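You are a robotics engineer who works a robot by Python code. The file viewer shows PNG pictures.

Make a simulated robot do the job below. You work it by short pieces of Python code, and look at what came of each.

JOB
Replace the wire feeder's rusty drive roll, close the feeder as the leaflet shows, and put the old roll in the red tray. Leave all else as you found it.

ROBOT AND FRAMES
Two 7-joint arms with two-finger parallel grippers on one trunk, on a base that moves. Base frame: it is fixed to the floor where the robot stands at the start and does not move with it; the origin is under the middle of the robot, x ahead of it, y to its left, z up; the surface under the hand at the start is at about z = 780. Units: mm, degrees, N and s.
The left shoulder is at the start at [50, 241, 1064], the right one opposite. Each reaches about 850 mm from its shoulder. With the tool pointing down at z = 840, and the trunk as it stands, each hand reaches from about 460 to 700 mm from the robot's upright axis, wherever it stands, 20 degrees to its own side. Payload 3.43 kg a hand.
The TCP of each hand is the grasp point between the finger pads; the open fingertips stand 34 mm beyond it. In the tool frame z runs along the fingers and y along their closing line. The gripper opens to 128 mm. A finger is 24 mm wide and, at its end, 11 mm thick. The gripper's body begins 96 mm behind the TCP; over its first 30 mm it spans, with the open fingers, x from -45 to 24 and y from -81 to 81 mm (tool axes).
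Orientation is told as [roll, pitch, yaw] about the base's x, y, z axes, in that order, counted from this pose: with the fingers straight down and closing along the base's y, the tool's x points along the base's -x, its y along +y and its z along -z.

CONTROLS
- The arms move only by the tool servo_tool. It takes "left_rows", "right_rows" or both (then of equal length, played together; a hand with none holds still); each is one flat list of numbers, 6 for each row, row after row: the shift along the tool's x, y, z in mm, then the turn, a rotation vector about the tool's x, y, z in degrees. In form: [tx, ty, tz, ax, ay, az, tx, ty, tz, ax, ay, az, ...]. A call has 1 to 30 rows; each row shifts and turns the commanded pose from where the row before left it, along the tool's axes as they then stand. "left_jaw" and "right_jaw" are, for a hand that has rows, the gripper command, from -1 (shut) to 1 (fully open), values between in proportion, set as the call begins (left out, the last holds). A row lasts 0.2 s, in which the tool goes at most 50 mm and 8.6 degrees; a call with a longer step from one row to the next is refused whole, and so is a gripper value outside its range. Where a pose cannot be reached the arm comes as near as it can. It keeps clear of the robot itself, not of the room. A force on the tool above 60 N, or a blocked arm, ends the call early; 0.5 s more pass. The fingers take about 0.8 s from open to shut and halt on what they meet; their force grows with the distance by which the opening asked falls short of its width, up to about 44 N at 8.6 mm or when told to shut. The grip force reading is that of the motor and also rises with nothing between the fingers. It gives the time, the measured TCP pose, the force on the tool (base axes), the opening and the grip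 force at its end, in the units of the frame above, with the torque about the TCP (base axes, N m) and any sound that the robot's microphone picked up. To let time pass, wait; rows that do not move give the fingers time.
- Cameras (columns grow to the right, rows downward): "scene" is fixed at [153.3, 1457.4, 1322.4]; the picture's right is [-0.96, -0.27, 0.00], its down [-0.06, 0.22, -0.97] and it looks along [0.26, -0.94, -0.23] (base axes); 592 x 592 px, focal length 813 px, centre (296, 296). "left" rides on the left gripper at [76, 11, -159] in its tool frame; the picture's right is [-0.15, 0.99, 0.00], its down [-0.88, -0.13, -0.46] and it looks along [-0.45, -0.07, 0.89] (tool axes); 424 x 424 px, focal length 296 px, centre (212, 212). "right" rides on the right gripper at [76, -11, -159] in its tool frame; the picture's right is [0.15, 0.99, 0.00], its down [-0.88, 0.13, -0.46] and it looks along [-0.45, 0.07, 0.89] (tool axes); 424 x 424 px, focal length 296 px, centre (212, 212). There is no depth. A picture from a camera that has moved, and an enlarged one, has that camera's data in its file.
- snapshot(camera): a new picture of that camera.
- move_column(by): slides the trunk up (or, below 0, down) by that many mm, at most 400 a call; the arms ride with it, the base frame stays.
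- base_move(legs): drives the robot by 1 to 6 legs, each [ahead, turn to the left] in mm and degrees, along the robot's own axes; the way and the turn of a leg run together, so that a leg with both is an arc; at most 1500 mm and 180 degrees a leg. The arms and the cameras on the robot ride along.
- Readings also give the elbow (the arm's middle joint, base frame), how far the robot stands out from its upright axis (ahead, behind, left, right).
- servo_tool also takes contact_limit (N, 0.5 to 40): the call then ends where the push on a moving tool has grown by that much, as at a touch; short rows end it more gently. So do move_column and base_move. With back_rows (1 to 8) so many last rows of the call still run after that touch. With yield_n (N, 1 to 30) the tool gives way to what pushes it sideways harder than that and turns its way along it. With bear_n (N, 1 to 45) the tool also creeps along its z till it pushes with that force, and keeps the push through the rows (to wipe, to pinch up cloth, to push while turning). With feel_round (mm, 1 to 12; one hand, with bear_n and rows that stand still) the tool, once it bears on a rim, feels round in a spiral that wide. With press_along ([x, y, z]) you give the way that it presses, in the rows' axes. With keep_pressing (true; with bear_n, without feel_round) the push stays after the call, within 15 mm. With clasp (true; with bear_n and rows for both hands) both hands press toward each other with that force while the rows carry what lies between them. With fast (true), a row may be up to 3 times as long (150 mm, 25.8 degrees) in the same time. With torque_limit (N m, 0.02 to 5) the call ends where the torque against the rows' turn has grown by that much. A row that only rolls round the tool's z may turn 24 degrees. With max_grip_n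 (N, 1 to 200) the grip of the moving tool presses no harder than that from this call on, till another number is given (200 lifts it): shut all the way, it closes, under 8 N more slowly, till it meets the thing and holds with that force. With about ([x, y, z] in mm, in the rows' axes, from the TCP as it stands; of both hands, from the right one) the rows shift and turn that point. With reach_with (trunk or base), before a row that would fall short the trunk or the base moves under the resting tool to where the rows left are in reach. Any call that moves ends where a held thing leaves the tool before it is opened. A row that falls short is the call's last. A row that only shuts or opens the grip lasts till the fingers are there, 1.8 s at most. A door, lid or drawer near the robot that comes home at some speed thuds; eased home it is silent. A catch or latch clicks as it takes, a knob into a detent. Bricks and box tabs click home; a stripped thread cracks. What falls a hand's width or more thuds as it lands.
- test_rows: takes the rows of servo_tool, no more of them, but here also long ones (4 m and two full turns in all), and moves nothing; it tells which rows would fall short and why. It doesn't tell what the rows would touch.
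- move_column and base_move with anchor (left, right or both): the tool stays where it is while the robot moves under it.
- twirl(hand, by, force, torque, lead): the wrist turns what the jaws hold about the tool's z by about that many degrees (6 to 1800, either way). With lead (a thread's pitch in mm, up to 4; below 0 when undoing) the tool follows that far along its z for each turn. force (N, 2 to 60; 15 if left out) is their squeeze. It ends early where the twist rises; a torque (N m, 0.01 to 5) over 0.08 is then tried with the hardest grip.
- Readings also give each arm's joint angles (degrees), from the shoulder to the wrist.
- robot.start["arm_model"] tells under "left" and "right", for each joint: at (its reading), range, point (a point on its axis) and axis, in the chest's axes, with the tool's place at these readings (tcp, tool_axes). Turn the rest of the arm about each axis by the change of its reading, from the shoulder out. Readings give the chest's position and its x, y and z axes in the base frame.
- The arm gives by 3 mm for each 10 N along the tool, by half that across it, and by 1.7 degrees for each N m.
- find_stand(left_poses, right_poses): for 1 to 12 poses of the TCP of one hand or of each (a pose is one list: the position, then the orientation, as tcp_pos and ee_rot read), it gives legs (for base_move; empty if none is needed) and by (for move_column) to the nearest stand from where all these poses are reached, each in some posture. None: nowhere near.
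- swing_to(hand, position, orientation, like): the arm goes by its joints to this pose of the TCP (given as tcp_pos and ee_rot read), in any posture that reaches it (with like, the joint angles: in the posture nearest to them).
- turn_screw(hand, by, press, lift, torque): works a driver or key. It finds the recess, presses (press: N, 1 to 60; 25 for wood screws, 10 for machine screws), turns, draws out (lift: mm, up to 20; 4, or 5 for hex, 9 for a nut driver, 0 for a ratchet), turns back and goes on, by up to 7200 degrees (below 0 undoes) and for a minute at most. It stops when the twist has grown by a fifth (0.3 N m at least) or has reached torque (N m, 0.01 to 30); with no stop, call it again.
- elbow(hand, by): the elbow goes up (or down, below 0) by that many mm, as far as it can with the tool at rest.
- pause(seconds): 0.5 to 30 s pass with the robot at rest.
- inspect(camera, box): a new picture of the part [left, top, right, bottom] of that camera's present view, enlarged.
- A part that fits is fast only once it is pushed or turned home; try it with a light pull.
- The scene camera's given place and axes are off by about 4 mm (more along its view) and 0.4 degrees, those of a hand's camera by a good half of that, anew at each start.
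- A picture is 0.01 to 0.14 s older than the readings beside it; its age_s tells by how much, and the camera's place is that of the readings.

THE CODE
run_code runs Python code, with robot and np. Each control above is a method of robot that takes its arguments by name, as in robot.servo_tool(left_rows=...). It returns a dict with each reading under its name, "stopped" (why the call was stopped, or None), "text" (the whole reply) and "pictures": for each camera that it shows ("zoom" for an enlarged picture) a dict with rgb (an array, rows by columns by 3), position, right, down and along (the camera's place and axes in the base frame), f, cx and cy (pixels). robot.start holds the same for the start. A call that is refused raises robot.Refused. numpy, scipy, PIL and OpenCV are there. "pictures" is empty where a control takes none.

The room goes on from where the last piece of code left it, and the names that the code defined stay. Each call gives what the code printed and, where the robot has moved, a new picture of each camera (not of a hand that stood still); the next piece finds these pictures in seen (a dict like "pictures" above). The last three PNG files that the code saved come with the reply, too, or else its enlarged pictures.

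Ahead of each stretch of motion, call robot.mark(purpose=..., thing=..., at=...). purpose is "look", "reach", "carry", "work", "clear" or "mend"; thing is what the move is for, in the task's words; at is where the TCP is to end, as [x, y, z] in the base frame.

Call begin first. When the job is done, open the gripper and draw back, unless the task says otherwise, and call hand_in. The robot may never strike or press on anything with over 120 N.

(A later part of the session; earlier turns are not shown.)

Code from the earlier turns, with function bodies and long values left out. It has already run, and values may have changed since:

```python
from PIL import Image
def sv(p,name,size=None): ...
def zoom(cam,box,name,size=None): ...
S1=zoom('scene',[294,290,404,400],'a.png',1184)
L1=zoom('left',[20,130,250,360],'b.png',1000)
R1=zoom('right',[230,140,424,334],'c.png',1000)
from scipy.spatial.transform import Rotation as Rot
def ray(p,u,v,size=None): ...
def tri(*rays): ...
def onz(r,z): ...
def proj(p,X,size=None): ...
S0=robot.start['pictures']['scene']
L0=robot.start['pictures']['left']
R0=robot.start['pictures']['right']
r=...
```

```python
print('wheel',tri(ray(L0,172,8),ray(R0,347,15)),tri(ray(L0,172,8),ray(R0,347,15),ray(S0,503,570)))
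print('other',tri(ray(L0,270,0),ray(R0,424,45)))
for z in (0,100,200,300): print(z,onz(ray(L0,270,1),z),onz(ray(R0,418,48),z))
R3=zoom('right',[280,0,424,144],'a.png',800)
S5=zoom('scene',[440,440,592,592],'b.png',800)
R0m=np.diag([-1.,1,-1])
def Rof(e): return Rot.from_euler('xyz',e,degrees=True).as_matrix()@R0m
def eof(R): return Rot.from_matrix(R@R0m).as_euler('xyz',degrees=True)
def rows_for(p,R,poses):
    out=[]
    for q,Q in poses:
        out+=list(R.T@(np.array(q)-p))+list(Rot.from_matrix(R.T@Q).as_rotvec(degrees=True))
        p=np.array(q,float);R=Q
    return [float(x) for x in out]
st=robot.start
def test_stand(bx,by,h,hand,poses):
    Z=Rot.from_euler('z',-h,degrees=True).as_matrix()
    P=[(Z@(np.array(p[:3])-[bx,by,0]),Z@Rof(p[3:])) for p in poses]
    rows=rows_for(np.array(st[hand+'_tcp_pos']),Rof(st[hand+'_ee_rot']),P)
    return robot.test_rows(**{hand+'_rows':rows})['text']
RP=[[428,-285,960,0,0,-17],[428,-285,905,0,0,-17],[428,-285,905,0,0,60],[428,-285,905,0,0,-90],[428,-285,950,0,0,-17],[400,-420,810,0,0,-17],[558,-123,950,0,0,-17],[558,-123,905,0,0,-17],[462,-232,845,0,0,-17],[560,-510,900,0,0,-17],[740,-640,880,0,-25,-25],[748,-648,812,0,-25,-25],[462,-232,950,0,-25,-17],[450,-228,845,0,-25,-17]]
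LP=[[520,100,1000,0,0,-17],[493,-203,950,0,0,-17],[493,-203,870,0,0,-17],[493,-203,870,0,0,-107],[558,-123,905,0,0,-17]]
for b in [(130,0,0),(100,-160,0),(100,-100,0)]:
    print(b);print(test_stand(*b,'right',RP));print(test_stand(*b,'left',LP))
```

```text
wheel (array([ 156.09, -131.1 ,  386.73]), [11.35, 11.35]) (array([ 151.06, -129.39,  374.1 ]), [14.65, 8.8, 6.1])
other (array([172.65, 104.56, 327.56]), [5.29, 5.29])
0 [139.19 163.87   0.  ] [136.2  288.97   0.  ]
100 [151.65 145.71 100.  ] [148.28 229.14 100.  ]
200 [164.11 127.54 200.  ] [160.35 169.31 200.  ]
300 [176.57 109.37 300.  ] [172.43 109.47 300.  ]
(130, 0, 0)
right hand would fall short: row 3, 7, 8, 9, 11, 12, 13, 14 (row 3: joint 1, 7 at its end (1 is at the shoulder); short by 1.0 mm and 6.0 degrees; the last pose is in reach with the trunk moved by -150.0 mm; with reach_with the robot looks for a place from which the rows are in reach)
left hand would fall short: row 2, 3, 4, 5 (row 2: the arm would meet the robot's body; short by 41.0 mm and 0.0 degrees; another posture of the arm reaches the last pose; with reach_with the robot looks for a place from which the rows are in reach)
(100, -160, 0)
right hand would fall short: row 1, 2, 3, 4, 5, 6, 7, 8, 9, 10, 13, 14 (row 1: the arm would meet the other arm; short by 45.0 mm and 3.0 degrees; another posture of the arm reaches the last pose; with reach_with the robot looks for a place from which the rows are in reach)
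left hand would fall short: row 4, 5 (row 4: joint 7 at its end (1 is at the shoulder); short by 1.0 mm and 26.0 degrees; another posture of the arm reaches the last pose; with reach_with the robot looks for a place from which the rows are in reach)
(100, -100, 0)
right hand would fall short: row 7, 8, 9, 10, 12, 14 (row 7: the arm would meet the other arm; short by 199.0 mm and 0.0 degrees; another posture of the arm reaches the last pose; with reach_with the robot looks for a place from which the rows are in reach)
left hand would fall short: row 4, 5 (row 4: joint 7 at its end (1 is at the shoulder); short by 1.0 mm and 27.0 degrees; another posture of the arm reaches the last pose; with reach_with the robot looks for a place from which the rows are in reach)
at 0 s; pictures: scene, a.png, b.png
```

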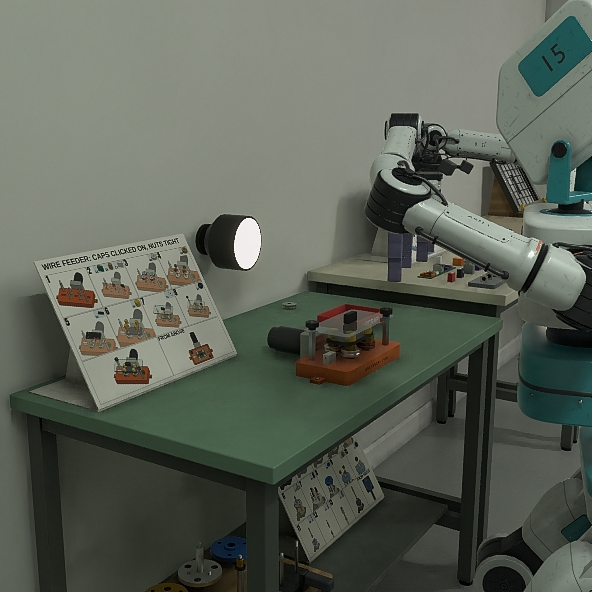

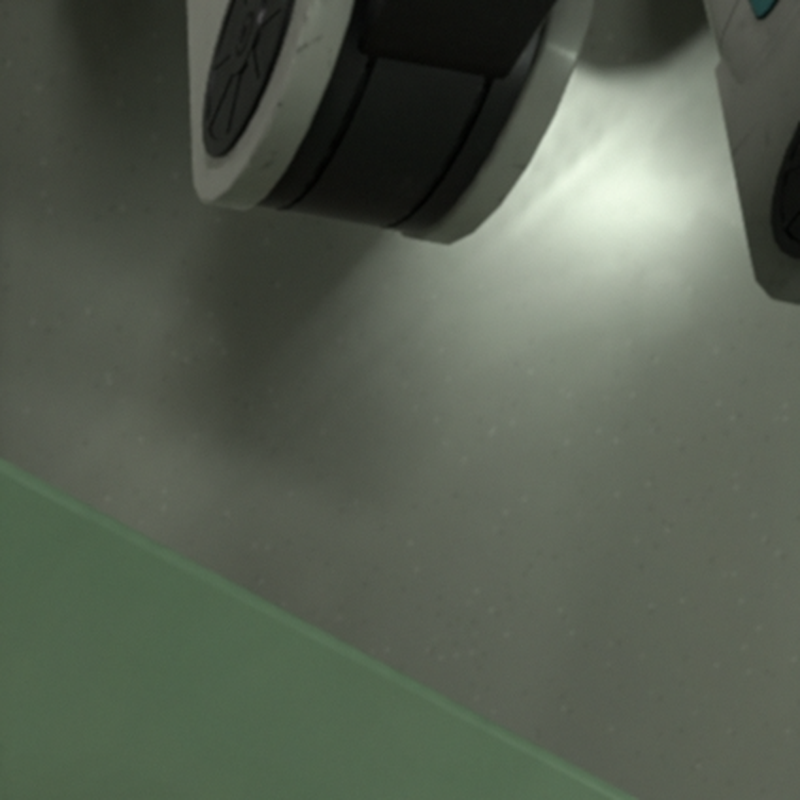

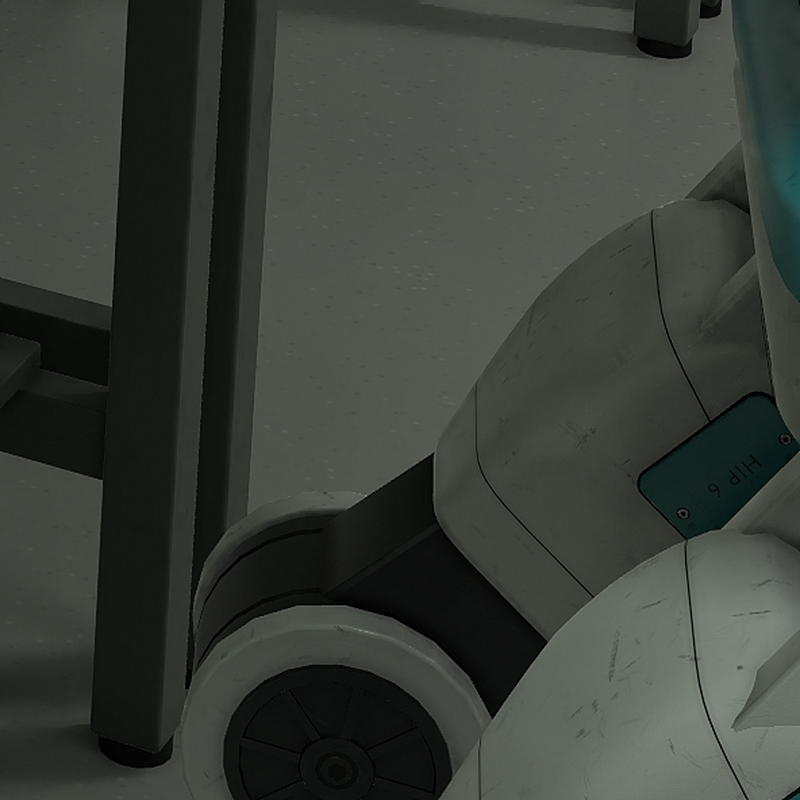

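```python
TH=-17.0
def T(X,Y,z,th=None):
    a=np.radians(TH if th is None else th);return [X*np.cos(a)-Y*np.sin(a),X*np.sin(a)+Y*np.cos(a),z]
def test2(b,LP,RP):
    bx,by,h=b
    Z=Rot.from_euler('z',-h,degrees=True).as_matrix();kw={}
    for hand,poses in (('left',LP),('right',RP)):
        P=[(Z@(np.array(p[:3])-[bx,by,0]),Z@Rof(p[3:])) for p in poses]
        kw[hand+'_rows']=rows_for(np.array(st[hand+'_tcp_pos']),Rof(st[hand+'_ee_rot']),P)
    return robot.test_rows(**kw)['text']
E=[0,0,-17]
RP=[[428,-385,1000]+E,[428,-285,905]+E,[428,-285,905,0,0,-110],[428,-285,950]+E,T(480,-300,810)+E,T(560,-260,810)+E,[493,-203,950]+E,[503,-243,875]+E,[462,-232,845]+E,[560,-510,900]+E,[730,-640,870,0,-25,-30],[748,-648,808,0,-25,-30],[462,-232,950,0,-25,-17],[450,-228,845,0,-25,-17],[558,-123,950]+E,[558,-123,905]+E]
LP=[[520,0,1000]+E,[558,-123,905]+E,[558,-123,905,0,0,70],[493,-203,950]+E,[493,-203,870]+E,[483,-160,875]+E,T(520,170,900)+E,T(520,170,810)+E,T(600,150,810)+E,T(560,330,815)+E,T(680,220,815)+E,T(480,330,815)+E]
for b in [(60,-200,0),(70,-170,0),(80,-140,0),(70,-200,-5),(40,-260,0)]:
    print(b);print(test2(b,[T(520,200,950)+E]*len(RP),RP));print(test2(b,LP,[T(500,-330,950)+E]*len(LP)))
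for n,uv in dict(l1=(98,411),l2=(236,355),l3=(30,391)).items():
    q=onz(ray(S0,*uv),772);print(n,q,T(q[0],q[1],0,17))
```

```text
(60, -200, 0)
right hand would fall short: row 2, 3, 4, 7, 8, 9, 10, 12, 13, 14, 15, 16 (row 2: joint 1, 2 at its end (1 is at the shoulder); short by 24.0 mm and 0.0 degrees; the last pose is in reach with the trunk moved by 150.0 mm; with reach_with the robot looks for a place from which the rows are in reach)
left hand would fall short: row 10, 11 (row 10: joint 7 at its end (1 is at the shoulder); short by 11.0 mm and 0.0 degrees; another posture of the arm reaches the last pose; with reach_with the robot looks for a place from which the rows are in reach)
(70, -170, 0)
right hand would fall short: row 7, 8, 9, 10, 12, 13, 14, 15, 16 (row 7: joint 1, 2 at its end (1 is at the shoulder); short by 99.0 mm and 0.0 degrees; the last pose is in reach with the trunk moved by 100.0 mm; with reach_with the robot looks for a place from which the rows are in reach)
left hand would fall short: row 11 (row 11: joint 7 at its end (1 is at the shoulder); short by 11.0 mm and 0.0 degrees; another posture of the arm reaches the last pose; with reach_with the robot looks for a place from which the rows are in reach)
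(80, -140, 0)
right hand would fall short: row 7, 8, 9, 12, 13, 14, 15, 16 (row 7: joint 1, 2 at its end (1 is at the shoulder); short by 58.0 mm and 0.0 degrees; the last pose is in reach with the trunk moved by 100.0 mm; with reach_with the robot looks for a place from which the rows are in reach)
every row is in reach
(70, -200, -5)
right hand would fall short: row 2, 3, 4, 5, 7, 8, 9, 10, 11, 12, 13, 14, 15, 16 (row 2: joint 1, 2 at its end (1 is at the shoulder); short by 67.0 mm and 0.0 degrees; the last pose is in reach with the trunk moved by 150.0 mm; with reach_with the robot looks for a place from which the rows are in reach)
every row is in reach
(40, -260, 0)
right hand would fall short: row 2, 3, 4, 5, 7, 8, 9, 10, 11, 12, 13, 14, 15, 16 (row 2: joint 1, 2 at its end (1 is at the shoulder); short by 116.0 mm and 0.0 degrees; no clear posture reaches the last pose from here; it does with the base 100.0 mm ahead and 0.0 to the left and the trunk moved by 150.0; with reach_with the robot looks for a place from which the rows are in reach)
left hand would fall short: row 10, 11, 12 (row 10: joint 7 at its end (1 is at the shoulder); short by 91.0 mm and 0.0 degrees; another posture of the arm reaches the last pose; with reach_with the robot looks for a place from which the rows are in reach)
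l1 [883.98 194.78 772.  ] [np.float64(788.405818631019), np.float64(444.71876501495194), 0]
l2 [ 754.95 -199.05  772.  ] [np.float64(780.1550746301859), np.float64(30.368942712333933), 0]
l3 [1066.76  133.9   772.  ] [np.float64(980.9943353690114), np.float64(439.9415898093928), 0]
at 0 s; pictures: scene
```

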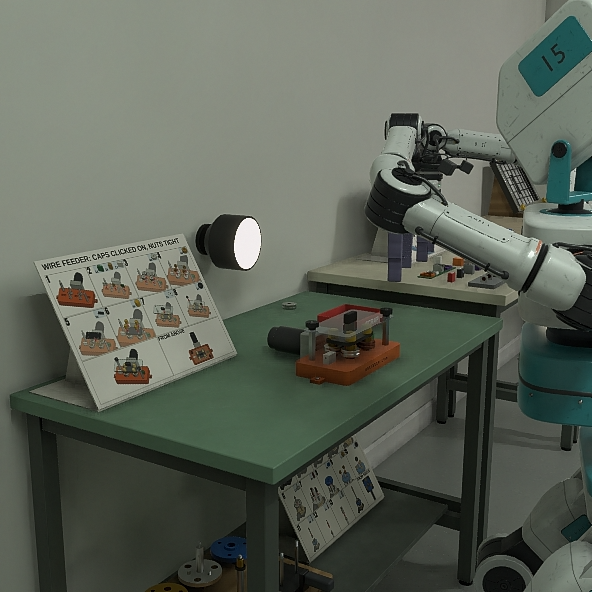

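```python
from scipy.optimize import least_squares
AM=st['arm_model']
def fk(hand,q,full=False):
    m=AM[hand];R=np.eye(3);t=np.zeros(3);pts=[]
    for i in range(7):
        a=np.array(m['axis'][i]);a=a/np.linalg.norm(a);p=np.array(m['point'][i])
        pts.append(R@p+t)
        Ri=Rot.from_rotvec(a*np.radians(q[i]-m['at'][i])).as_matrix()
        t=t+R@(p-Ri@p);R=R@Ri
    P=R@np.array(m['tcp'])+t;Q=R@np.array(m['tool_axes']).T
    return (P,Q,pts) if full else (P,Q)
def ik(hand,pose,b,q0,cz=1064.4):
    Z=Rot.from_euler('z',-b[2],degrees=True).as_matrix()
    P=Z@(np.array(pose[:3])-[b[0],b[1],cz]);Q=Z@Rof(pose[3:])
    rg=np.array(AM[hand]['range'])
    def f(q):
        p,R=fk(hand,q)
        mg=np.maximum(0,15-np.minimum(q-rg[:,0],rg[:,1]-q))
        return np.r_[p-P,5*Rot.from_matrix(R@Q.T).as_rotvec(degrees=True),0.01*(q-q0),0.05*mg]
    s=least_squares(f,np.clip(q0,rg[:,0]+1,rg[:,1]-1),bounds=(rg[:,0],rg[:,1]))
    return s.x,np.linalg.norm(s.fun[:6]),fk(hand,s.x,True)[2][3]
q0=np.array([105,25,-80,85,-75,95,-130.])
for b in [(80,-140,0),(75,-180,0),(80,-150,5)]:
    print(b)
    for p in RP:
        q,e,el=ik('right',p,b,q0);print('R',np.round(p),np.round(q),round(e,1),np.round(el))
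    for p in LP:
        q,e,el=ik('left',p,b,q0);print('L',np.round(p),np.round(q),round(e,1),np.round(el))
```

```text
86.]
R [ 428 -285  950    0    0  -17] [109.  42. -86. 121. -69.  97. -83.] 0.0 [ 279. -435.   80.]
R [ 371. -427.  810.    0.    0.  -17.] [  90.   79.  -94.  140.  -94.   87. -101.] 0.0 [ 131. -541.   -2.]
R [ 460. -412.  810.    0.    0.  -17.] [  90.   65.  -94.  122.  -92.   87. -106.] 0.0 [ 200. -513.   -1.]
R [ 493 -203  950    0    0  -17] [107.  24. -88. 100. -73.  96. -86.] 0.0 [ 329. -349.   85.]
R [ 503 -243  875    0    0  -17] [ 98.  32. -91. 106. -83.  91. -89.] 0.0 [ 322. -386.   38.]
R [ 462 -232  845    0    0  -17] [ 95.  32. -92. 114. -86.  89. -80.] 0.0 [ 323. -387.   23.]
R [ 560 -510  900    0    0  -17] [  99.   61.  -89.   91.  -86.   98. -132.] 0.0 [ 215. -503.   26.]
R [ 730 -640  870    0  -25  -30] [  95.   50.  -95.   57. -102.   71. -141.] 0.0 [ 263. -466.   15.]
R [ 748 -648  808    0  -25  -30] [  88.   45.  -96.   47. -100.   63. -144.] 0.0 [ 283. -447.  -11.]
R [ 462 -232  950    0  -25  -17] [110.  27. -87. 126. -91. 100. -65.] 0.0 [ 319. -362.   98.]
R [ 450 -228  845    0  -25  -17] [  93.   25.  -94.  131. -111.  100.  -58.] 0.0 [ 340. -352.   13.]
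R [ 558 -123  950    0    0  -17] [105.   6. -89.  73. -76.  97. -95.] 0.0 [ 350. -252.   81.]
R [ 558 -123  905    0    0  -17] [101.   7. -91.  76. -80.  93. -93.] 0.0 [ 355. -257.   57.]
L [ 520    0 1000    0    0  -17] [ 113.   34.  -90.   96.  -69.  101. -133.] 0.0 [297. 396. 107.]
L [ 558 -123  905    0    0  -17] [  99.   13.  -89.   81.  -81.   94. -128.] 0.0 [353. 289.  51.]
L [ 558 -123  905    0    0   70] [103.  12. -94.  81. -77.  91. -42.] 0.0 [349. 289.  68.]
L [ 493 -203  950    0    0  -17] [ 105.    1.  -86.   81.  -76.   96. -116.] 0.0 [349. 228.  83.]
L [ 493 -203  870    0    0  -17] [  97.    2.  -91.   85.  -83.   90. -114.] 0.0 [358. 233.  39.]
L [ 483 -160  875    0    0  -17] [  98.   10.  -90.   95.  -82.   90. -112.] 0.0 [356. 277.  42.]
L [547.  11. 900.   0.   0. -17.] [  99.   36.  -88.   97.  -82.   96. -135.] 0.0 [311. 405.  40.]
L [547.  11. 810.   0.   0. -17.] [  91.   36.  -94.   99.  -90.   86. -134.] 0.0 [312. 408.   1.]
L [618. -32. 810.   0.   0. -17.] [  90.   22.  -94.   76.  -89.   86. -143.] 0.0 [345. 338.   0.]
L [632. 152. 815.   0.   0. -17.] [  90.   43.  -93.   76.  -89.   87. -164.] 0.0 [290. 439.  -0.]
L [715.  12. 815.   0.   0. -17.] [  89.    9.  -92.   37.  -88.   88. -170.] 0.0 [359. 272.  -4.]
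L [556. 175. 815.   0.   0. -17.] [  91.   58.  -93.   98.  -90.   87. -157.] 0.0 [233. 492.   1.]
(75, -180, 0)
R [ 428 -385 1000    0    0  -17] [120.  51. -91. 118. -62. 101. -94.] 0.0 [ 231. -471.  104.]
R [ 428 -285  905    0    0  -17] [103.  35. -89. 120. -76.  92. -78.] 0.0 [ 308. -402.   62.]
R [ 428 -285  905    0    0 -110] [ 113.   34. -100.  120.  -72.   84.   13.] 0.0 [ 297. -399.  103.]
R [ 428 -285  950    0    0  -17] [109.  34. -87. 117. -70.  95. -79.] 0.0 [ 302. -400.   89.]
R [ 371. -427.  810.    0.    0.  -17.] [ 89.  69. -94. 140. -94.  87. -92.] 0.0 [ 179. -524.   -3.]
R [ 460. -412.  810.    0.    0.  -17.] [ 90.  57. -94. 121. -92.  87. -99.] 0.0 [ 234. -492.   -1.]
R [ 493 -203  950    0    0  -17] [107.  17. -88.  94. -73.  95. -85.] 0.0 [ 339. -311.   88.]
R [ 503 -243  875    0    0  -17] [ 98.  24. -91. 101. -82.  91. -87.] 0.0 [ 338. -350.   41.]
R [ 462 -232  845    0    0  -17] [ 95.  24. -93. 109. -86.  88. -78.] 0.0 [ 340. -349.   26.]
R [ 560 -510  900    0    0  -17] [  99.   57.  -89.   93.  -85.   98. -127.] 0.0 [ 234. -490.   29.]
R [ 730 -640  870    0  -25  -30] [  95.   48.  -95.   61. -104.   72. -134.] 0.0 [ 272. -458.   17.]
R [ 748 -648  808    0  -25  -30] [  88.   43.  -97.   52. -103.   64. -137.] 0.0 [ 289. -440.   -9.]
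R [ 462 -232  950    0  -25  -17] [110.  19. -88. 120. -92. 100. -63.] 0.0 [ 332. -321.  103.]
R [ 450 -228  845    0  -25  -17] [  93.   16.  -94.  124. -110.  100.  -56.] 0.0 [ 353. -310.   16.]
R [ 558 -123  950    0    0  -17] [105.  -2. -89.  64. -77.  97. -96.] 0.0 [ 349. -209.   80.]
R [ 558 -123  905    0    0  -17] [100.  -1. -91.  67. -80.  93. -95.] 0.0 [ 354. -214.   56.]
L [ 520    0 1000    0    0  -17] [ 115.   39.  -92.   97.  -69.  101. -138.] 0.0 [280. 422. 105.]
L [ 558 -123  905    0    0  -17] [  99.   19.  -89.   85.  -82.   95. -131.] 0.0 [346. 323.  48.]
L [ 558 -123  905    0    0   70] [103.  19. -94.  85. -78.  91. -44.] 0.0 [343. 323.  65.]
L [ 493 -203  950    0    0  -17] [ 105.    8.  -86.   87.  -76.   97. -117.] 0.0 [349. 267.  81.]
L [ 493 -203  870    0    0  -17] [  97.    9.  -91.   91.  -83.   90. -115.] 0.0 [357. 271.  38.]
L [ 483 -160  875    0    0  -17] [  98.   17.  -90.  100.  -83.   91. -115.] 0.0 [349. 315.  39.]
L [547.  11. 900.   0.   0. -17.] [  98.   41.  -88.   98.  -83.   96. -140.] 0.0 [294. 430.  37.]
L [547.  11. 810.   0.   0. -17.] [  90.   42.  -94.   99.  -90.   86. -139.] 0.0 [295. 433.   1.]
L [618. -32. 810.   0.   0. -17.] [  90.   27.  -94.   77.  -89.   86. -147.] 0.0 [335. 365.   0.]
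L [632. 152. 815.   0.   0. -17.] [  90.   46.  -92.   73.  -89.   88. -170.] 0.0 [281. 449.  -1.]
L [715.  12. 815.   0.   0. -17.] [  89.   14.  -91.   39.  -90.   88. -172.] 3.1 [355. 298.  -6.]
L [556. 175. 815.   0.   0. -17.] [  91.   61.  -93.   94.  -90.   87. -164.] 0.0 [219. 502.   1.]
(80, -150, 5)
R [ 428 -385 1000    0    0  -17] [128.  64. -97. 123. -61. 103. -96.] 0.0 [ 173. -511.   93.]
R [ 428 -285  905    0    0  -17] [104.  48. -88. 128. -76.  94. -77.] 0.0 [ 267. -457.   53.]
R [ 428 -285  905    0    0 -110] [112.  47. -98. 128. -73.  88.  14.] 0.0 [ 259. -456.   82.]
R [ 428 -285  950    0    0  -17] [110.  47. -86. 125. -68.  97. -78.] 0.0 [ 263. -453.   78.]
R [ 371. -427.  810.    0.    0.  -17.] [ 88.  85. -93. 144. -94.  87. -99.] 1.2 [  96. -548.   -2.]
R [ 460. -412.  810.    0.    0.  -17.] [  90.   71.  -94.  126.  -92.   87. -103.] 0.0 [ 168. -529.   -1.]
R [ 493 -203  950    0    0  -17] [107.  29. -88. 104. -73.  96. -82.] 0.0 [ 318. -374.   85.]
R [ 503 -243  875    0    0  -17] [ 98.  37. -91. 110. -83.  91. -85.] 0.0 [ 308. -411.   37.]
R [ 462 -232  845    0    0  -17] [ 95.  36. -92. 118. -86.  89. -76.] 0.0 [ 311. -409.   22.]
R [ 560 -510  900    0    0  -17] [  99.   69.  -88.   97.  -86.  100. -130.] 0.0 [ 177. -524.   21.]
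R [ 730 -640  870    0  -25  -30] [  95.   60.  -94.   66. -105.   72. -137.] 0.0 [ 223. -499.   13.]
R [ 748 -648  808    0  -25  -30] [  88.   55.  -96.   57. -103.   64. -139.] 0.0 [ 242. -485.   -8.]
R [ 462 -232  950    0  -25  -17] [112.  30. -89. 129. -89. 100. -61.] 0.0 [ 309. -377.  105.]
R [ 450 -228  845    0  -25  -17] [  95.   27.  -95.  134. -109.  100.  -53.] 0.0 [ 334. -365.   21.]
R [ 558 -123  950    0    0  -17] [105.  11. -89.  78. -76.  97. -90.] 0.0 [ 347. -282.   81.]
R [ 558 -123  905    0    0  -17] [101.  12. -91.  81. -80.  93. -89.] 0.0 [ 352. -287.   57.]
L [ 520    0 1000    0    0  -17] [ 112.   28.  -89.   91.  -70.  101. -137.] 0.0 [312. 370. 108.]
L [ 558 -123  905    0    0  -17] [  99.    7.  -89.   76.  -81.   94. -132.] 0.0 [356. 259.  51.]
L [ 558 -123  905    0    0   70] [103.   7. -94.  76. -77.  91. -46.] 0.0 [353. 258.  66.]
L [ 493 -203  950    0    0  -17] [ 105.   -3.  -86.   77.  -76.   97. -120.] 0.0 [347. 203.  83.]
L [ 493 -203  870    0    0  -17] [  97.   -3.  -91.   82.  -83.   90. -118.] 0.0 [356. 208.  39.]
L [ 483 -160  875    0    0  -17] [  98.    6.  -90.   91.  -82.   90. -116.] 0.0 [358. 252.  42.]
L [547.  11. 900.   0.   0. -17.] [  98.   30.  -89.   92.  -82.   95. -139.] 0.0 [327. 377.  42.]
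L [547.  11. 810.   0.   0. -17.] [  91.   30.  -94.   94.  -90.   86. -138.] 0.0 [329. 379.   1.]
L [618. -32. 810.   0.   0. -17.] [  90.   15.  -94.   69.  -88.   86. -148.] 0.0 [355. 302.  -0.]
L [632. 152. 815.   0.   0. -17.] [  90.   35.  -92.   69.  -89.   88. -168.] 0.0 [316. 402.  -1.]
L [715.  12. 815.   0.   0. -17.] [  89.    3.  -91.   32.  -90.   87. -172.] 11.6 [361. 235.  -6.]
L [556. 175. 815.   0.   0. -17.] [  91.   50.  -93.   92.  -90.   87. -161.] 0.0 [264. 466.   1.]
at 0 s; pictures: none, as the robot has not moved
```

```python
LOG=[]
def show(r,hands=('left','right')):
    s='t=%.1f stop=%s'%(r['time'],r['stopped'])
    for h in hands:
        s+='\n %s p=%s e=%s F=%s M=%s w=%.1f g=%.1f q=%s'%(h[0],r[h+'_tcp_pos'],r[h+'_ee_rot'],r[h+'_ft_force'],r[h+'_torque'],r[h+'_width'],r[h+'_finger_force'],[int(round(x)) for x in r[h+'_joint angles']])
    known=('time','left_','right_','trunk travel','robot x','stands out','chest')
    ex=[l for l in r['text'].split('\n') if not l.startswith(known)]
    if ex: s+='\n  '+' | '.join(ex)
    print(s)
robot.mark(purpose='reach',thing='wire feeder',at=[432,-252,1048])
r=robot.base_move(legs=[[0,-70.6],[196,0],[0,70.6]]);LOG.append(r)
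print(r['text'])
```

```text
time: 7.8
left_tcp_pos: [432.3, -252.1, 1047.0]
left_ee_rot: [0.1, -0.1, 0.0]
left_ft_force: [0.4, 0.2, 1.0]
left_torque: [0.04, -0.06, -0.02]
left_width: 127.9
left_finger_force: 0.1
left_joint angles: [112.1, -1.1, -74.3, 80.0, -69.8, 107.8, -92.6]
left_elbow: [400.5, 34.9, 1183.2]
right_tcp_pos: [422.3, -593.0, 1024.2]
right_ee_rot: [0.0, 0.0, -0.1]
right_ft_force: [0.4, -0.4, 0.0]
right_torque: [-0.03, 0.03, 0.0]
right_width: 128.0
right_finger_force: 0.0
right_joint angles: [-4.5, 117.2, 22.2, 105.6, -59.1, 97.6, -155.8]
right_elbow: [143.6, -697.7, 1210.4]
trunk travel left (down, up): [-235.0, 166.0]
robot x, y, heading: [66.4, -185.3, -0.1]
stands out: [413.0, 280.0, 295.0, 585.0]
chest position: [64.8, -186.0, 1064.1]
chest axes: [[1.0, -0.0009, 0.0], [0.0009, 1.0, 0.0001], [0.0, -0.0001, 1.0]]
at 8 s; pictures: scene, right, left
```

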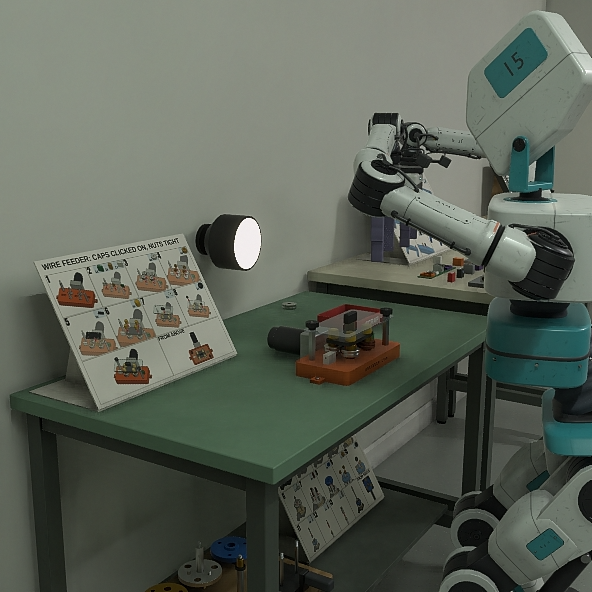

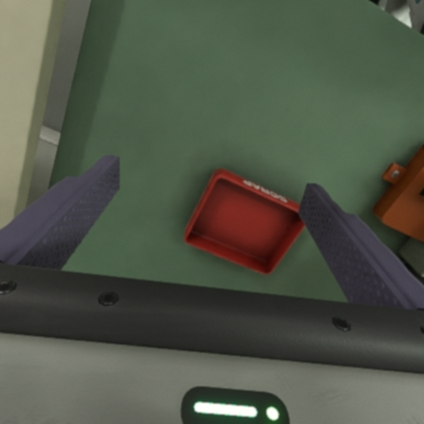

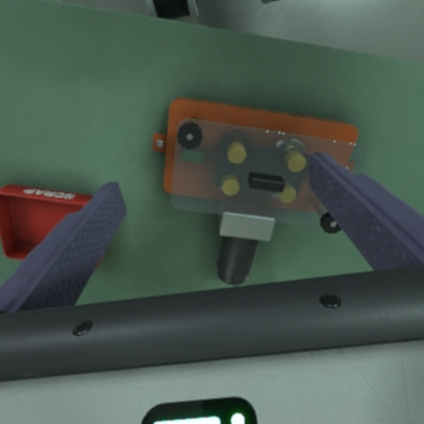

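```python
La=seen['left'];Ra=seen['right']
L3=zoom('left',[148,100,254,206],'a.png',1060)
L4=zoom('left',[244,132,350,238],'b.png',1060)
R4=zoom('right',[170,100,424,354],'c.png',1016)
```

```text
at 8 s; pictures: a.png, b.png, c.png
```

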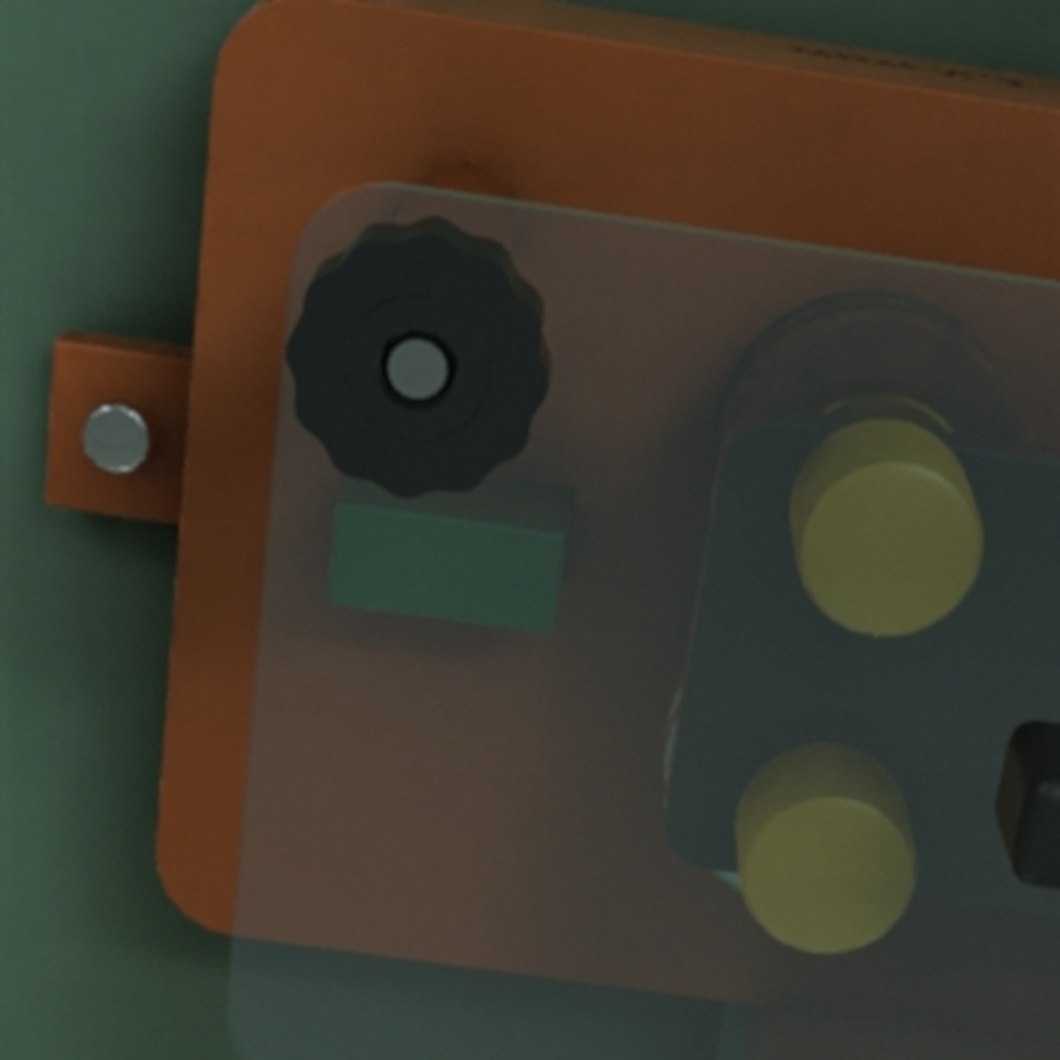

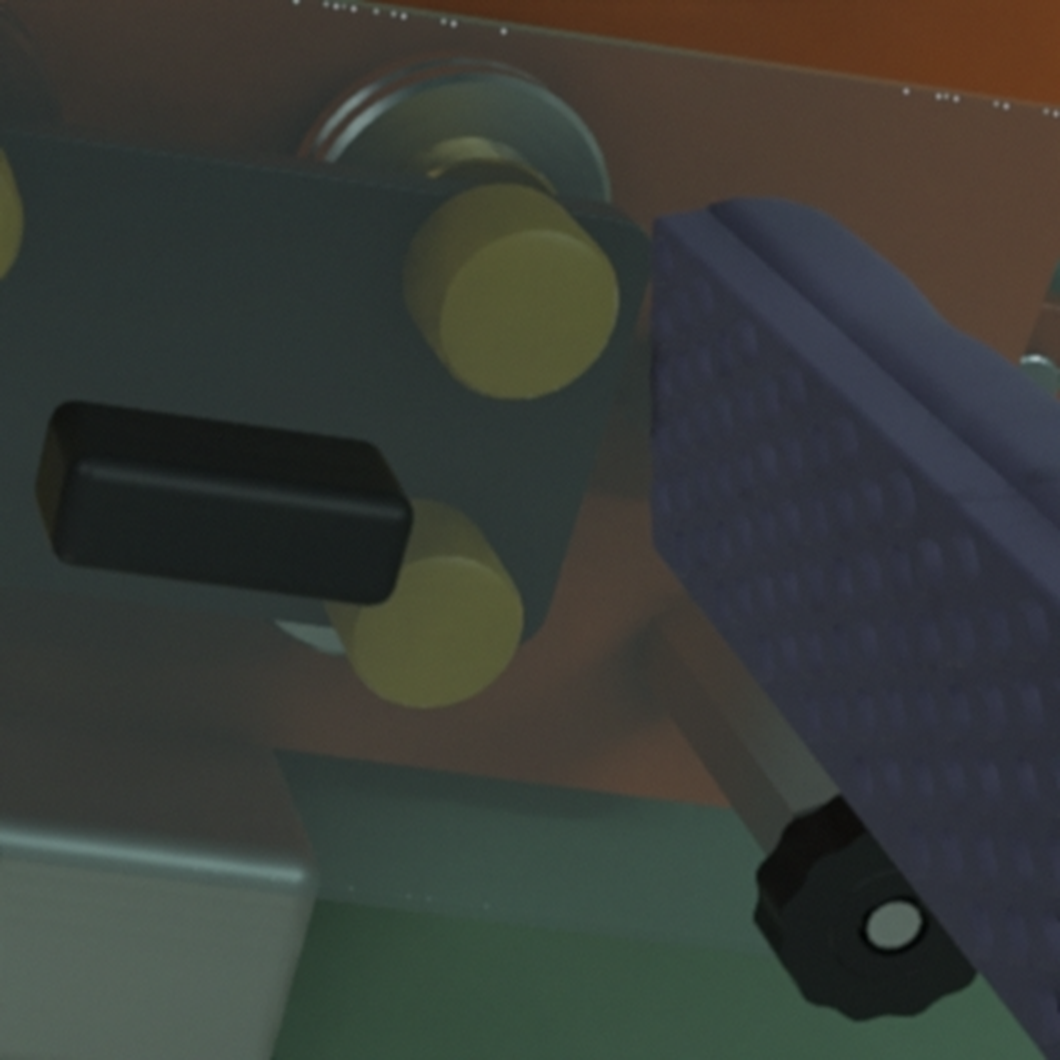

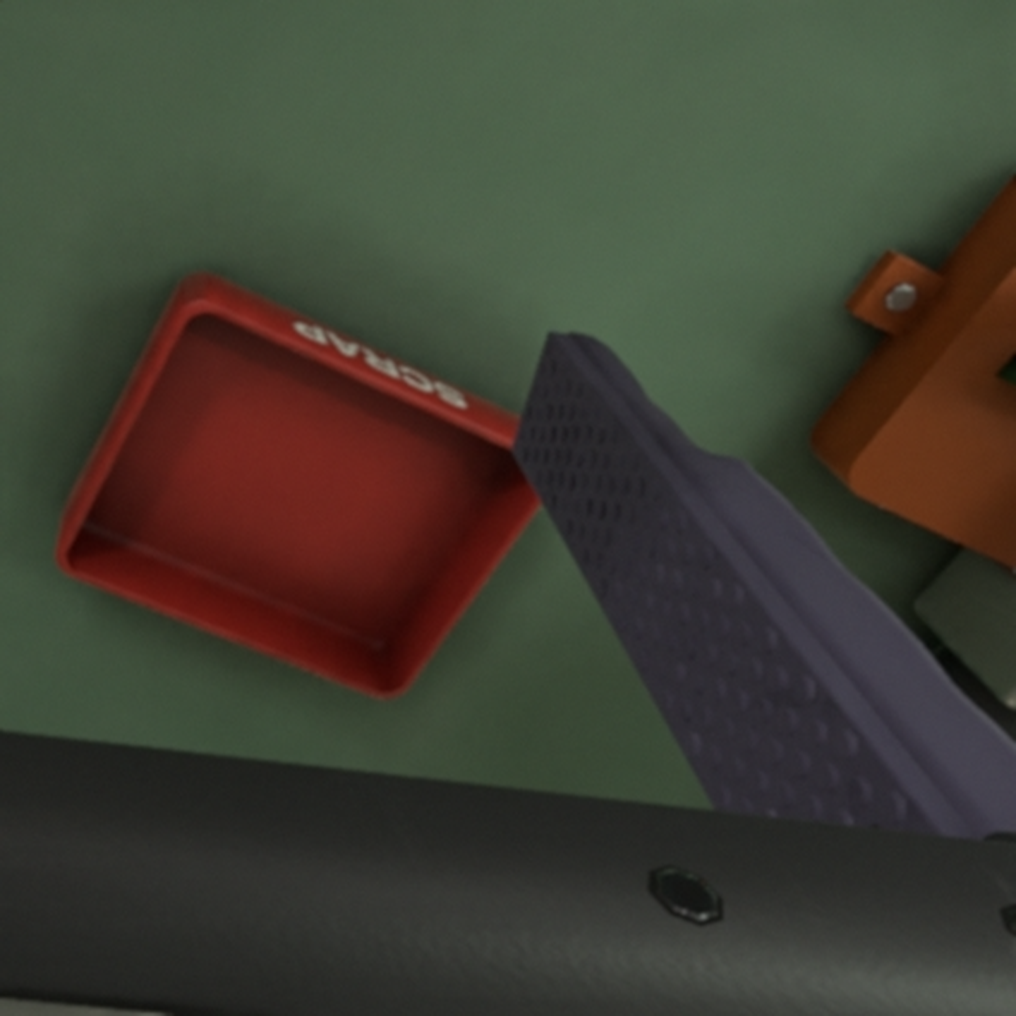

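```python
from PIL import ImageDraw
def pose(r,h): return np.array(r[h+'_tcp_pos'],float),Rof(r[h+'_ee_rot'])
def montage(ps,name,size=600,marks=None,gain=1.0,cols=None):
    cols=cols or len(ps);rws=(len(ps)+cols-1)//cols
    M=Image.new('RGB',(size*cols,size*rws))
    for i,p in enumerate(ps):
        a=np.clip(np.array(p['rgb']).astype(float)*gain,0,255).astype(np.uint8)
        im=Image.fromarray(a).resize((size,size),Image.LANCZOS)
        if marks is not None and marks[i] is not None:
            d=ImageDraw.Draw(im)
            for X in marks[i]:
                u,v=proj(p,X,size);d.line([u-4,v,u+4,v],fill=(255,0,0));d.line([u,v-4,u,v+4],fill=(255,0,0))
        M.paste(im,((i%cols)*size,(i//cols)*size))
    M.save(name)
FL=[robot.inspect(camera='left',box=b)['pictures']['zoom'] for b in ([75,165,145,235],[285,135,355,205])]
FR=[robot.inspect(camera='right',box=b)['pictures']['zoom'] for b in ([69,135,139,205],[279,165,349,235])]
def tips(r,h,w=None):
    p,R=pose(r,h);w=r[h+'_width'] if w is None else w
    return [p+R@np.array([x,y*w/2,34]) for y in (-1,1) for x in (12,-12)]
montage(FL,'a.png',700,[tips(r,'left')]*2,1.8);montage(FR,'b.png',700,[tips(r,'right')]*2,1.8)
rB=r
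for P,h in ((FL,'left'),(FR,'right')):
    for p in P: print(proj(p,np.array(tips(r,h)),700))
```

```text
[[ 453.18  140.54]
 [ 545.22  440.71]
 [2279.2  -116.07]
 [2281.69  209.92]]
[[-1646.82   440.51]
 [-1554.78   740.69]
 [  179.2    183.9 ]
 [  181.69   509.9 ]]
[[ 514.89  222.27]
 [ 513.17  550.24]
 [2368.1   481.3 ]
 [2273.92  783.59]]
[[-1585.11   -77.7 ]
 [-1586.83   250.26]
 [  268.1    181.33]
 [  173.92   483.61]]
at 8 s; pictures: a.png, b.png
```

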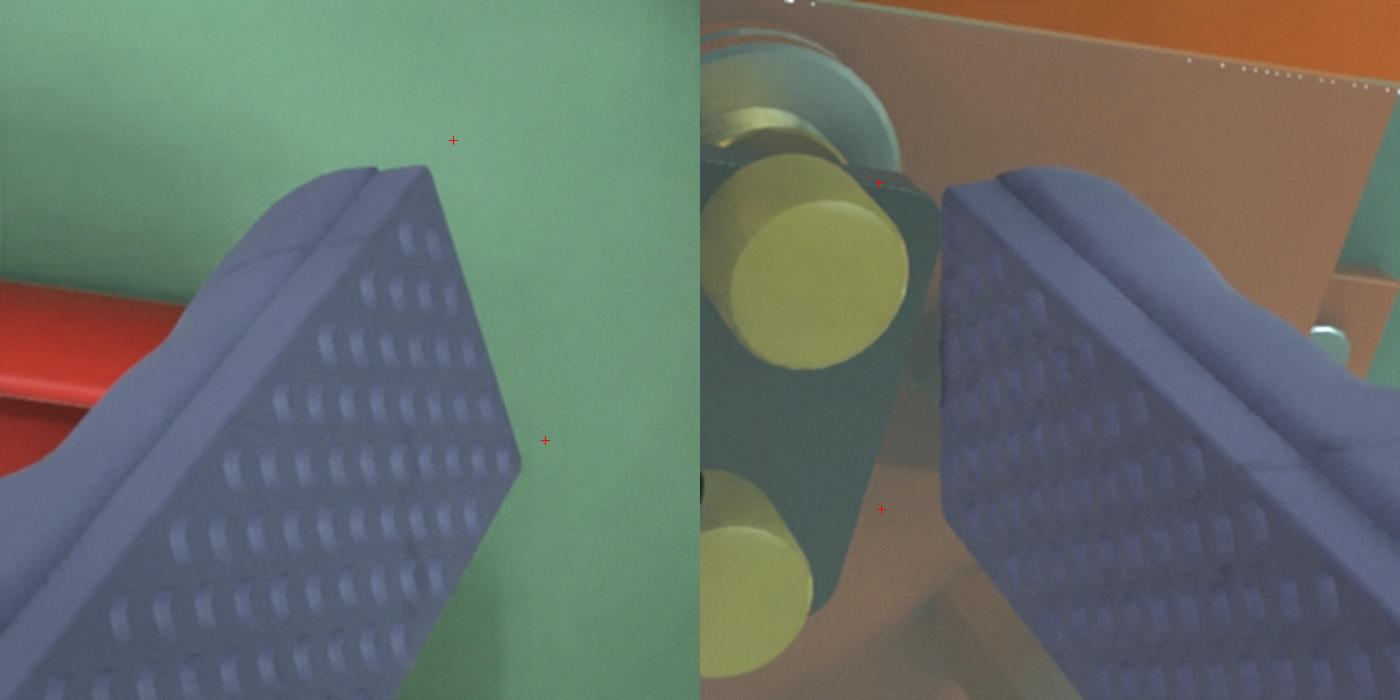

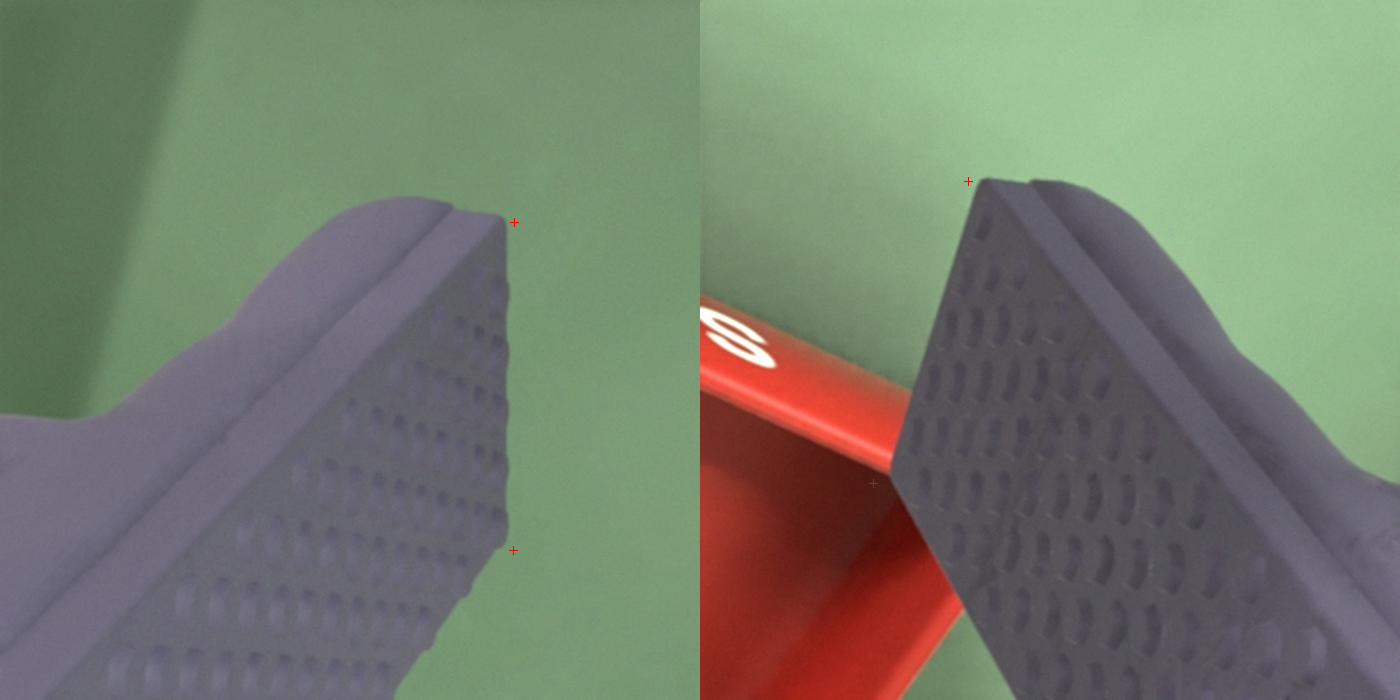

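```python
def camM(p): return np.array([p['right'],p['down'],p['along']],float).T
MOUNT={}
for h,ps in (('left',[(st,L0),(rB,La)]),('right',[(st,R0),(rB,Ra)])):
    ts=[];Rs=[]
    for rr,p in ps:
        P,R=pose(rr,h);ts.append(R.T@(p['position']-P));Rs.append(R.T@camM(p));print(h,ts[-1],Rot.from_matrix(Rs[-1]).as_rotvec(degrees=True))
    MOUNT[h]=(np.mean(ts,0),Rot.from_matrix(Rs).mean().as_matrix())
OBS=[]
def obs(cam,p,size,sig=1.0,**pts):
    s=p['rgb'].shape[1]/size
    for n,(u,v) in pts.items():
        OBS.append(dict(cam=cam,key=(cam,)+tuple(np.round(p['position'],1)),o=np.array(p['position'],float),M=Rot.from_matrix(camM(p)).as_matrix(),xy=np.array([(u*s-p['cx'])/p['f'],(v*s-p['cy'])/p['f']]),sig=sig*2.0*s/p['f'],n=n))
obs('scene',S1,1184,A=(196,343),B=(992,205),sL=(249,948),cFL=(610,454),cBL=(425,424),cFR=(781,374))
obs('left',L1,1000,0.6,A=(750,665),B=(114,365),sL=(899,412),cFL=(596,432),cBL=(586,544))
obs('right',R1,1000,sR=(135,303))
obs('right',R4,1016,0.6,sR=(902,297))
obs('left',L3,1060,B=(417,369),sR=(115,440),cFR=(889,550),cBR=(827,875))
obs('left',L4,1060,A=(894,924),cFL=(529,314),cBL=(436,632))
obs('left',FL[0],700,t_p_m=(428,164),t_m_m=(523,464));obs('left',FL[1],700,t_p_p=(243,187),t_m_p=(243,513))
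obs('right',FR[0],700,t_p_m=(506,216),t_m_m=(504,543));obs('right',FR[1],700,t_p_p=(281,177),t_m_p=(189,474))
GP=dict(cx=493,cy=-203,th=-17,a=38,b=96,zs=882,c=21,d=37,zc=856,e=137,zsc=781,bump=1.0,hw=11.9)
def FP(x,y,z,g=None):
    g=g or GP;a=np.radians(g['th']);return np.array([g['cx']+x*np.cos(a)-y*np.sin(a),g['cy']+x*np.sin(a)+y*np.cos(a),z])
SG=dict(FL=(-1,1),FR=(-1,-1),BL=(1,1),BR=(1,-1))
FIX={}
def wp(n,g):
    if n=='A':return FP(g['a'],g['b'],g['zs'],g)
    if n=='B':return FP(-g['a'],-g['b'],g['zs'],g)
    if n=='sL':return FP(0,g['e'],g['zsc'],g)
    if n=='sR':return FP(0,-g['e'],g['zsc'],g)
    if n[0]=='c':s=SG[n[1:]];return FP(s[0]*g['c'],s[1]*g['d'],g['zc'],g)
    if n[0]=='h':s=SG[n[1:]];return FP(s[0]*g['c'],s[1]*g['d'],g['zh'],g)
CE={c:np.zeros(6) for c in ('scene','left','right')};PN={}
def corr(cam,o,M,ce,pn):
    # pn: noise of the TCP reading (shift, turn about the TCP); ce: mount error in camera axes
    if cam!='scene':
        t,Rm=MOUNT[cam];R=M@Rm.T;P=o-R@t
        R=Rot.from_rotvec(pn[3:],degrees=True).as_matrix()@R;P=P+pn[:3]
        o=P+R@t;M=R@Rm
    else: P=R=None
    return o+M@ce[:3],M@Rot.from_rotvec(ce[3:],degrees=True).as_matrix(),P,R
def BA(verbose=True):
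    gk=list(GP);keys=sorted({o['key'] for o in OBS if o['cam']!='scene'});cs=list(CE)
    x0=np.r_[[GP[k] for k in gk],np.concatenate([CE[c] for c in cs]),np.concatenate([PN.get(k,np.zeros(6)) for k in keys])]
    first={}
    for o in OBS: first.setdefault(o['key'],o)
    def un(x):
        n=len(gk);return dict(zip(gk,x[:n])),{c:x[n+6*i:n+6*i+6] for i,c in enumerate(cs)},{k:x[n+18+6*i:n+24+6*i] for i,k in enumerate(keys)}
    def f(x):
        g,ce,pn=un(x);res=[]
        C={k:corr(o['cam'],o['o'],o['M'],ce[o['cam']],pn.get(k)) for k,o in first.items()}
        for o in OBS:
            c,M,P,R=C[o['key']];n=o['n']
            if n.startswith('t_'):
                _,a,b=n.split('_');X=P+R@np.array([g['hw']*(1 if a=='p' else -1),(o.get('w',128)/2+g['bump'])*(1 if b=='p' else -1),34])
            elif n in FIX:
                k,v=FIX[n];X=C[k][2]+C[k][3]@v
            else: X=wp(n,g)
            d=M.T@(X-c);res+=list((d[:2]/d[2]-o['xy'])/o['sig'])
        for c in cs:
            s=1 if c=='scene' else 0.55;res+=list(ce[c]/np.array([3,3,5,.3,.3,.3])/s)
        for k in keys: res+=list(pn[k]/np.array([.5,.5,.5,.06,.06,.06]))
        res+=[(g['bump']-1)/0.7,(g['hw']-12)/0.3]
        return np.array(res)
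    s=least_squares(f,x0);g,ce,pn=un(s.x);GP.update({k:float(v) for k,v in g.items()});CE.update(ce);PN.update(pn)
    sd=np.sqrt(np.diag(np.linalg.inv(s.jac.T@s.jac)))
    if verbose:
        print(' '.join('%s=%.2f(%.2f)'%(k,GP[k],sd[i]) for i,k in enumerate(gk)))
        for c in cs: print(c,CE[c])
        e=np.hypot(*s.fun[:2*len(OBS)].reshape(-1,2).T);print('rms',np.sqrt((e**2).mean()).round(2),[(o['cam'],o['n'],round(float(x),1)) for o,x in zip(OBS,e) if x>2])
BA()
def cp(cam,p):
    k=(cam,)+tuple(np.round(p['position'],1))
    o,M,P,R=corr(cam,np.array(p['position'],float),Rot.from_matrix(camM(p)).as_matrix(),CE[cam],PN.get(k,np.zeros(6)))
    q=dict(p);q.update(position=o,right=M[:,0],down=M[:,1],along=M[:,2],P=P,R=R);return q
print(wp('A',GP),wp('B',GP),PN)
s1=cp('scene',S1)
def zat(p,u,v,size,xy,rad=0):
    o,d=ray(p,u,v,size);t=(np.linalg.norm(np.array(xy[:2])-o[:2])-rad)/np.linalg.norm(d[:2]);return round(float(o[2]+t*d[2]),1)
A=wp('A',GP);c=wp('cFL',GP)
print('nut top',zat(s1,196,364,1184,A,14),'head bottom',zat(s1,196,413,1184,A,14),'neck bottom',zat(s1,196,433,1184,A,8),'post top',zat(s1,196,453,1184,A,7),'base top',zat(s1,196,760,1184,A,7))
print('cap bottom',zat(s1,610,557,1184,c,11),'spacer bottom',zat(s1,610,647,1184,c,12),'roll bottom',zat(s1,610,728,1184,c,19),'boss',zat(s1,610,744,1184,c,11))
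c2=wp('cFL',GP);print('plate top',zat(s1,600,572,1184,c,17),'plate bottom',zat(s1,600,607,1184,c,17))
print('handle top',zat(s1,607,243,1184,FP(0,0,0)),'table',zat(s1,277,1019,1184,FP(-11,148,0)))
```

```text
left [  77.72   12.18 -158.61] [-19.8  -23.16  96.4 ]
left [  76.12   11.88 -162.61] [-19.85 -23.37  96.3 ]
right [  77.68  -11.24 -159.4 ] [-22.36 -19.31  79.93]
right [  77.78  -11.74 -158.6 ] [-22.34 -19.32  80.03]
cx=488.27(0.72) cy=-199.18(0.45) th=-16.76(0.11) a=39.94(0.21) b=92.13(0.26) zs=892.75(1.44) c=20.84(0.12) d=36.16(0.14) zc=866.53(1.46) e=137.38(0.34) zsc=790.98(1.51) bump=1.49(0.44) hw=11.87(0.09)
scene [ 0.08 -0.77 -0.52  0.27  0.17 -0.11]
left [-1.45  0.42  3.43 -0.03 -0.    0.15]
right [ 0.07  0.3  -1.82 -0.03 -0.16  0.12]
rms 0.84 []
[ 553.08 -122.48  892.75] [ 423.46 -275.89  892.75] {('left', np.float64(289.5), np.float64(-55.3), np.float64(1206.5)): array([ 1.29,  0.02,  1.08, -0.02, -0.09,  0.05]), ('left', np.float64(355.9), np.float64(-240.5), np.float64(1209.5)): array([-1.51,  0.36, -1.05,  0.01,  0.09,  0.02]), ('right', np.float64(279.1), np.float64(-419.1), np.float64(1183.4)): array([ 0.19, -0.24,  0.03, -0.01, -0.01, -0.01]), ('right', np.float64(344.5), np.float64(-604.6), np.float64(1182.8)): array([ 0.03, -0.14, -0.09, -0.01, -0.  , -0.  ])}
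nut top 892.4 head bottom 882.7 neck bottom 877.1 post top 872.8 base top 811.2
cap bottom 849.1 spacer bottom 831.2 roll bottom 816.9 boss 811.2
plate top 847.7 plate bottom 840.7
handle top 898.6 table 781.9
at 8 s; pictures: none, as the robot has not moved
```

```python
r=robot.snapshot(camera='left');print(r.keys());print(r['text']);print({k:v for k,v in r['pictures']['left'].items() if k!='rgb'})
print({k:v for k,v in rB['pictures'].get('left',{}).items() if k!='rgb'})
print({k:v for k,v in La.items() if k!='rgb'})
```

```text
dict_keys(['stopped', 'text', 'taken', 'pictures'])
taken
{'position': array([ 355.9, -240.5, 1209.5]), 'right': array([ 0.15,  0.99, -0.  ]), 'down': array([ 0.88, -0.13,  0.46]), 'along': array([ 0.45, -0.07, -0.89]), 'f': 295.5, 'cx': 212.0, 'cy': 212.0, 'age_s': 0.045}
{}
{'position': array([ 355.9, -240.5, 1209.5]), 'right': array([ 0.15,  0.99, -0.  ]), 'down': array([ 0.88, -0.13,  0.46]), 'along': array([ 0.45, -0.07, -0.89]), 'f': 295.5, 'cx': 212.0, 'cy': 212.0, 'age_s': 0.045}
at 8 s; pictures: none, as the robot has not moved
```

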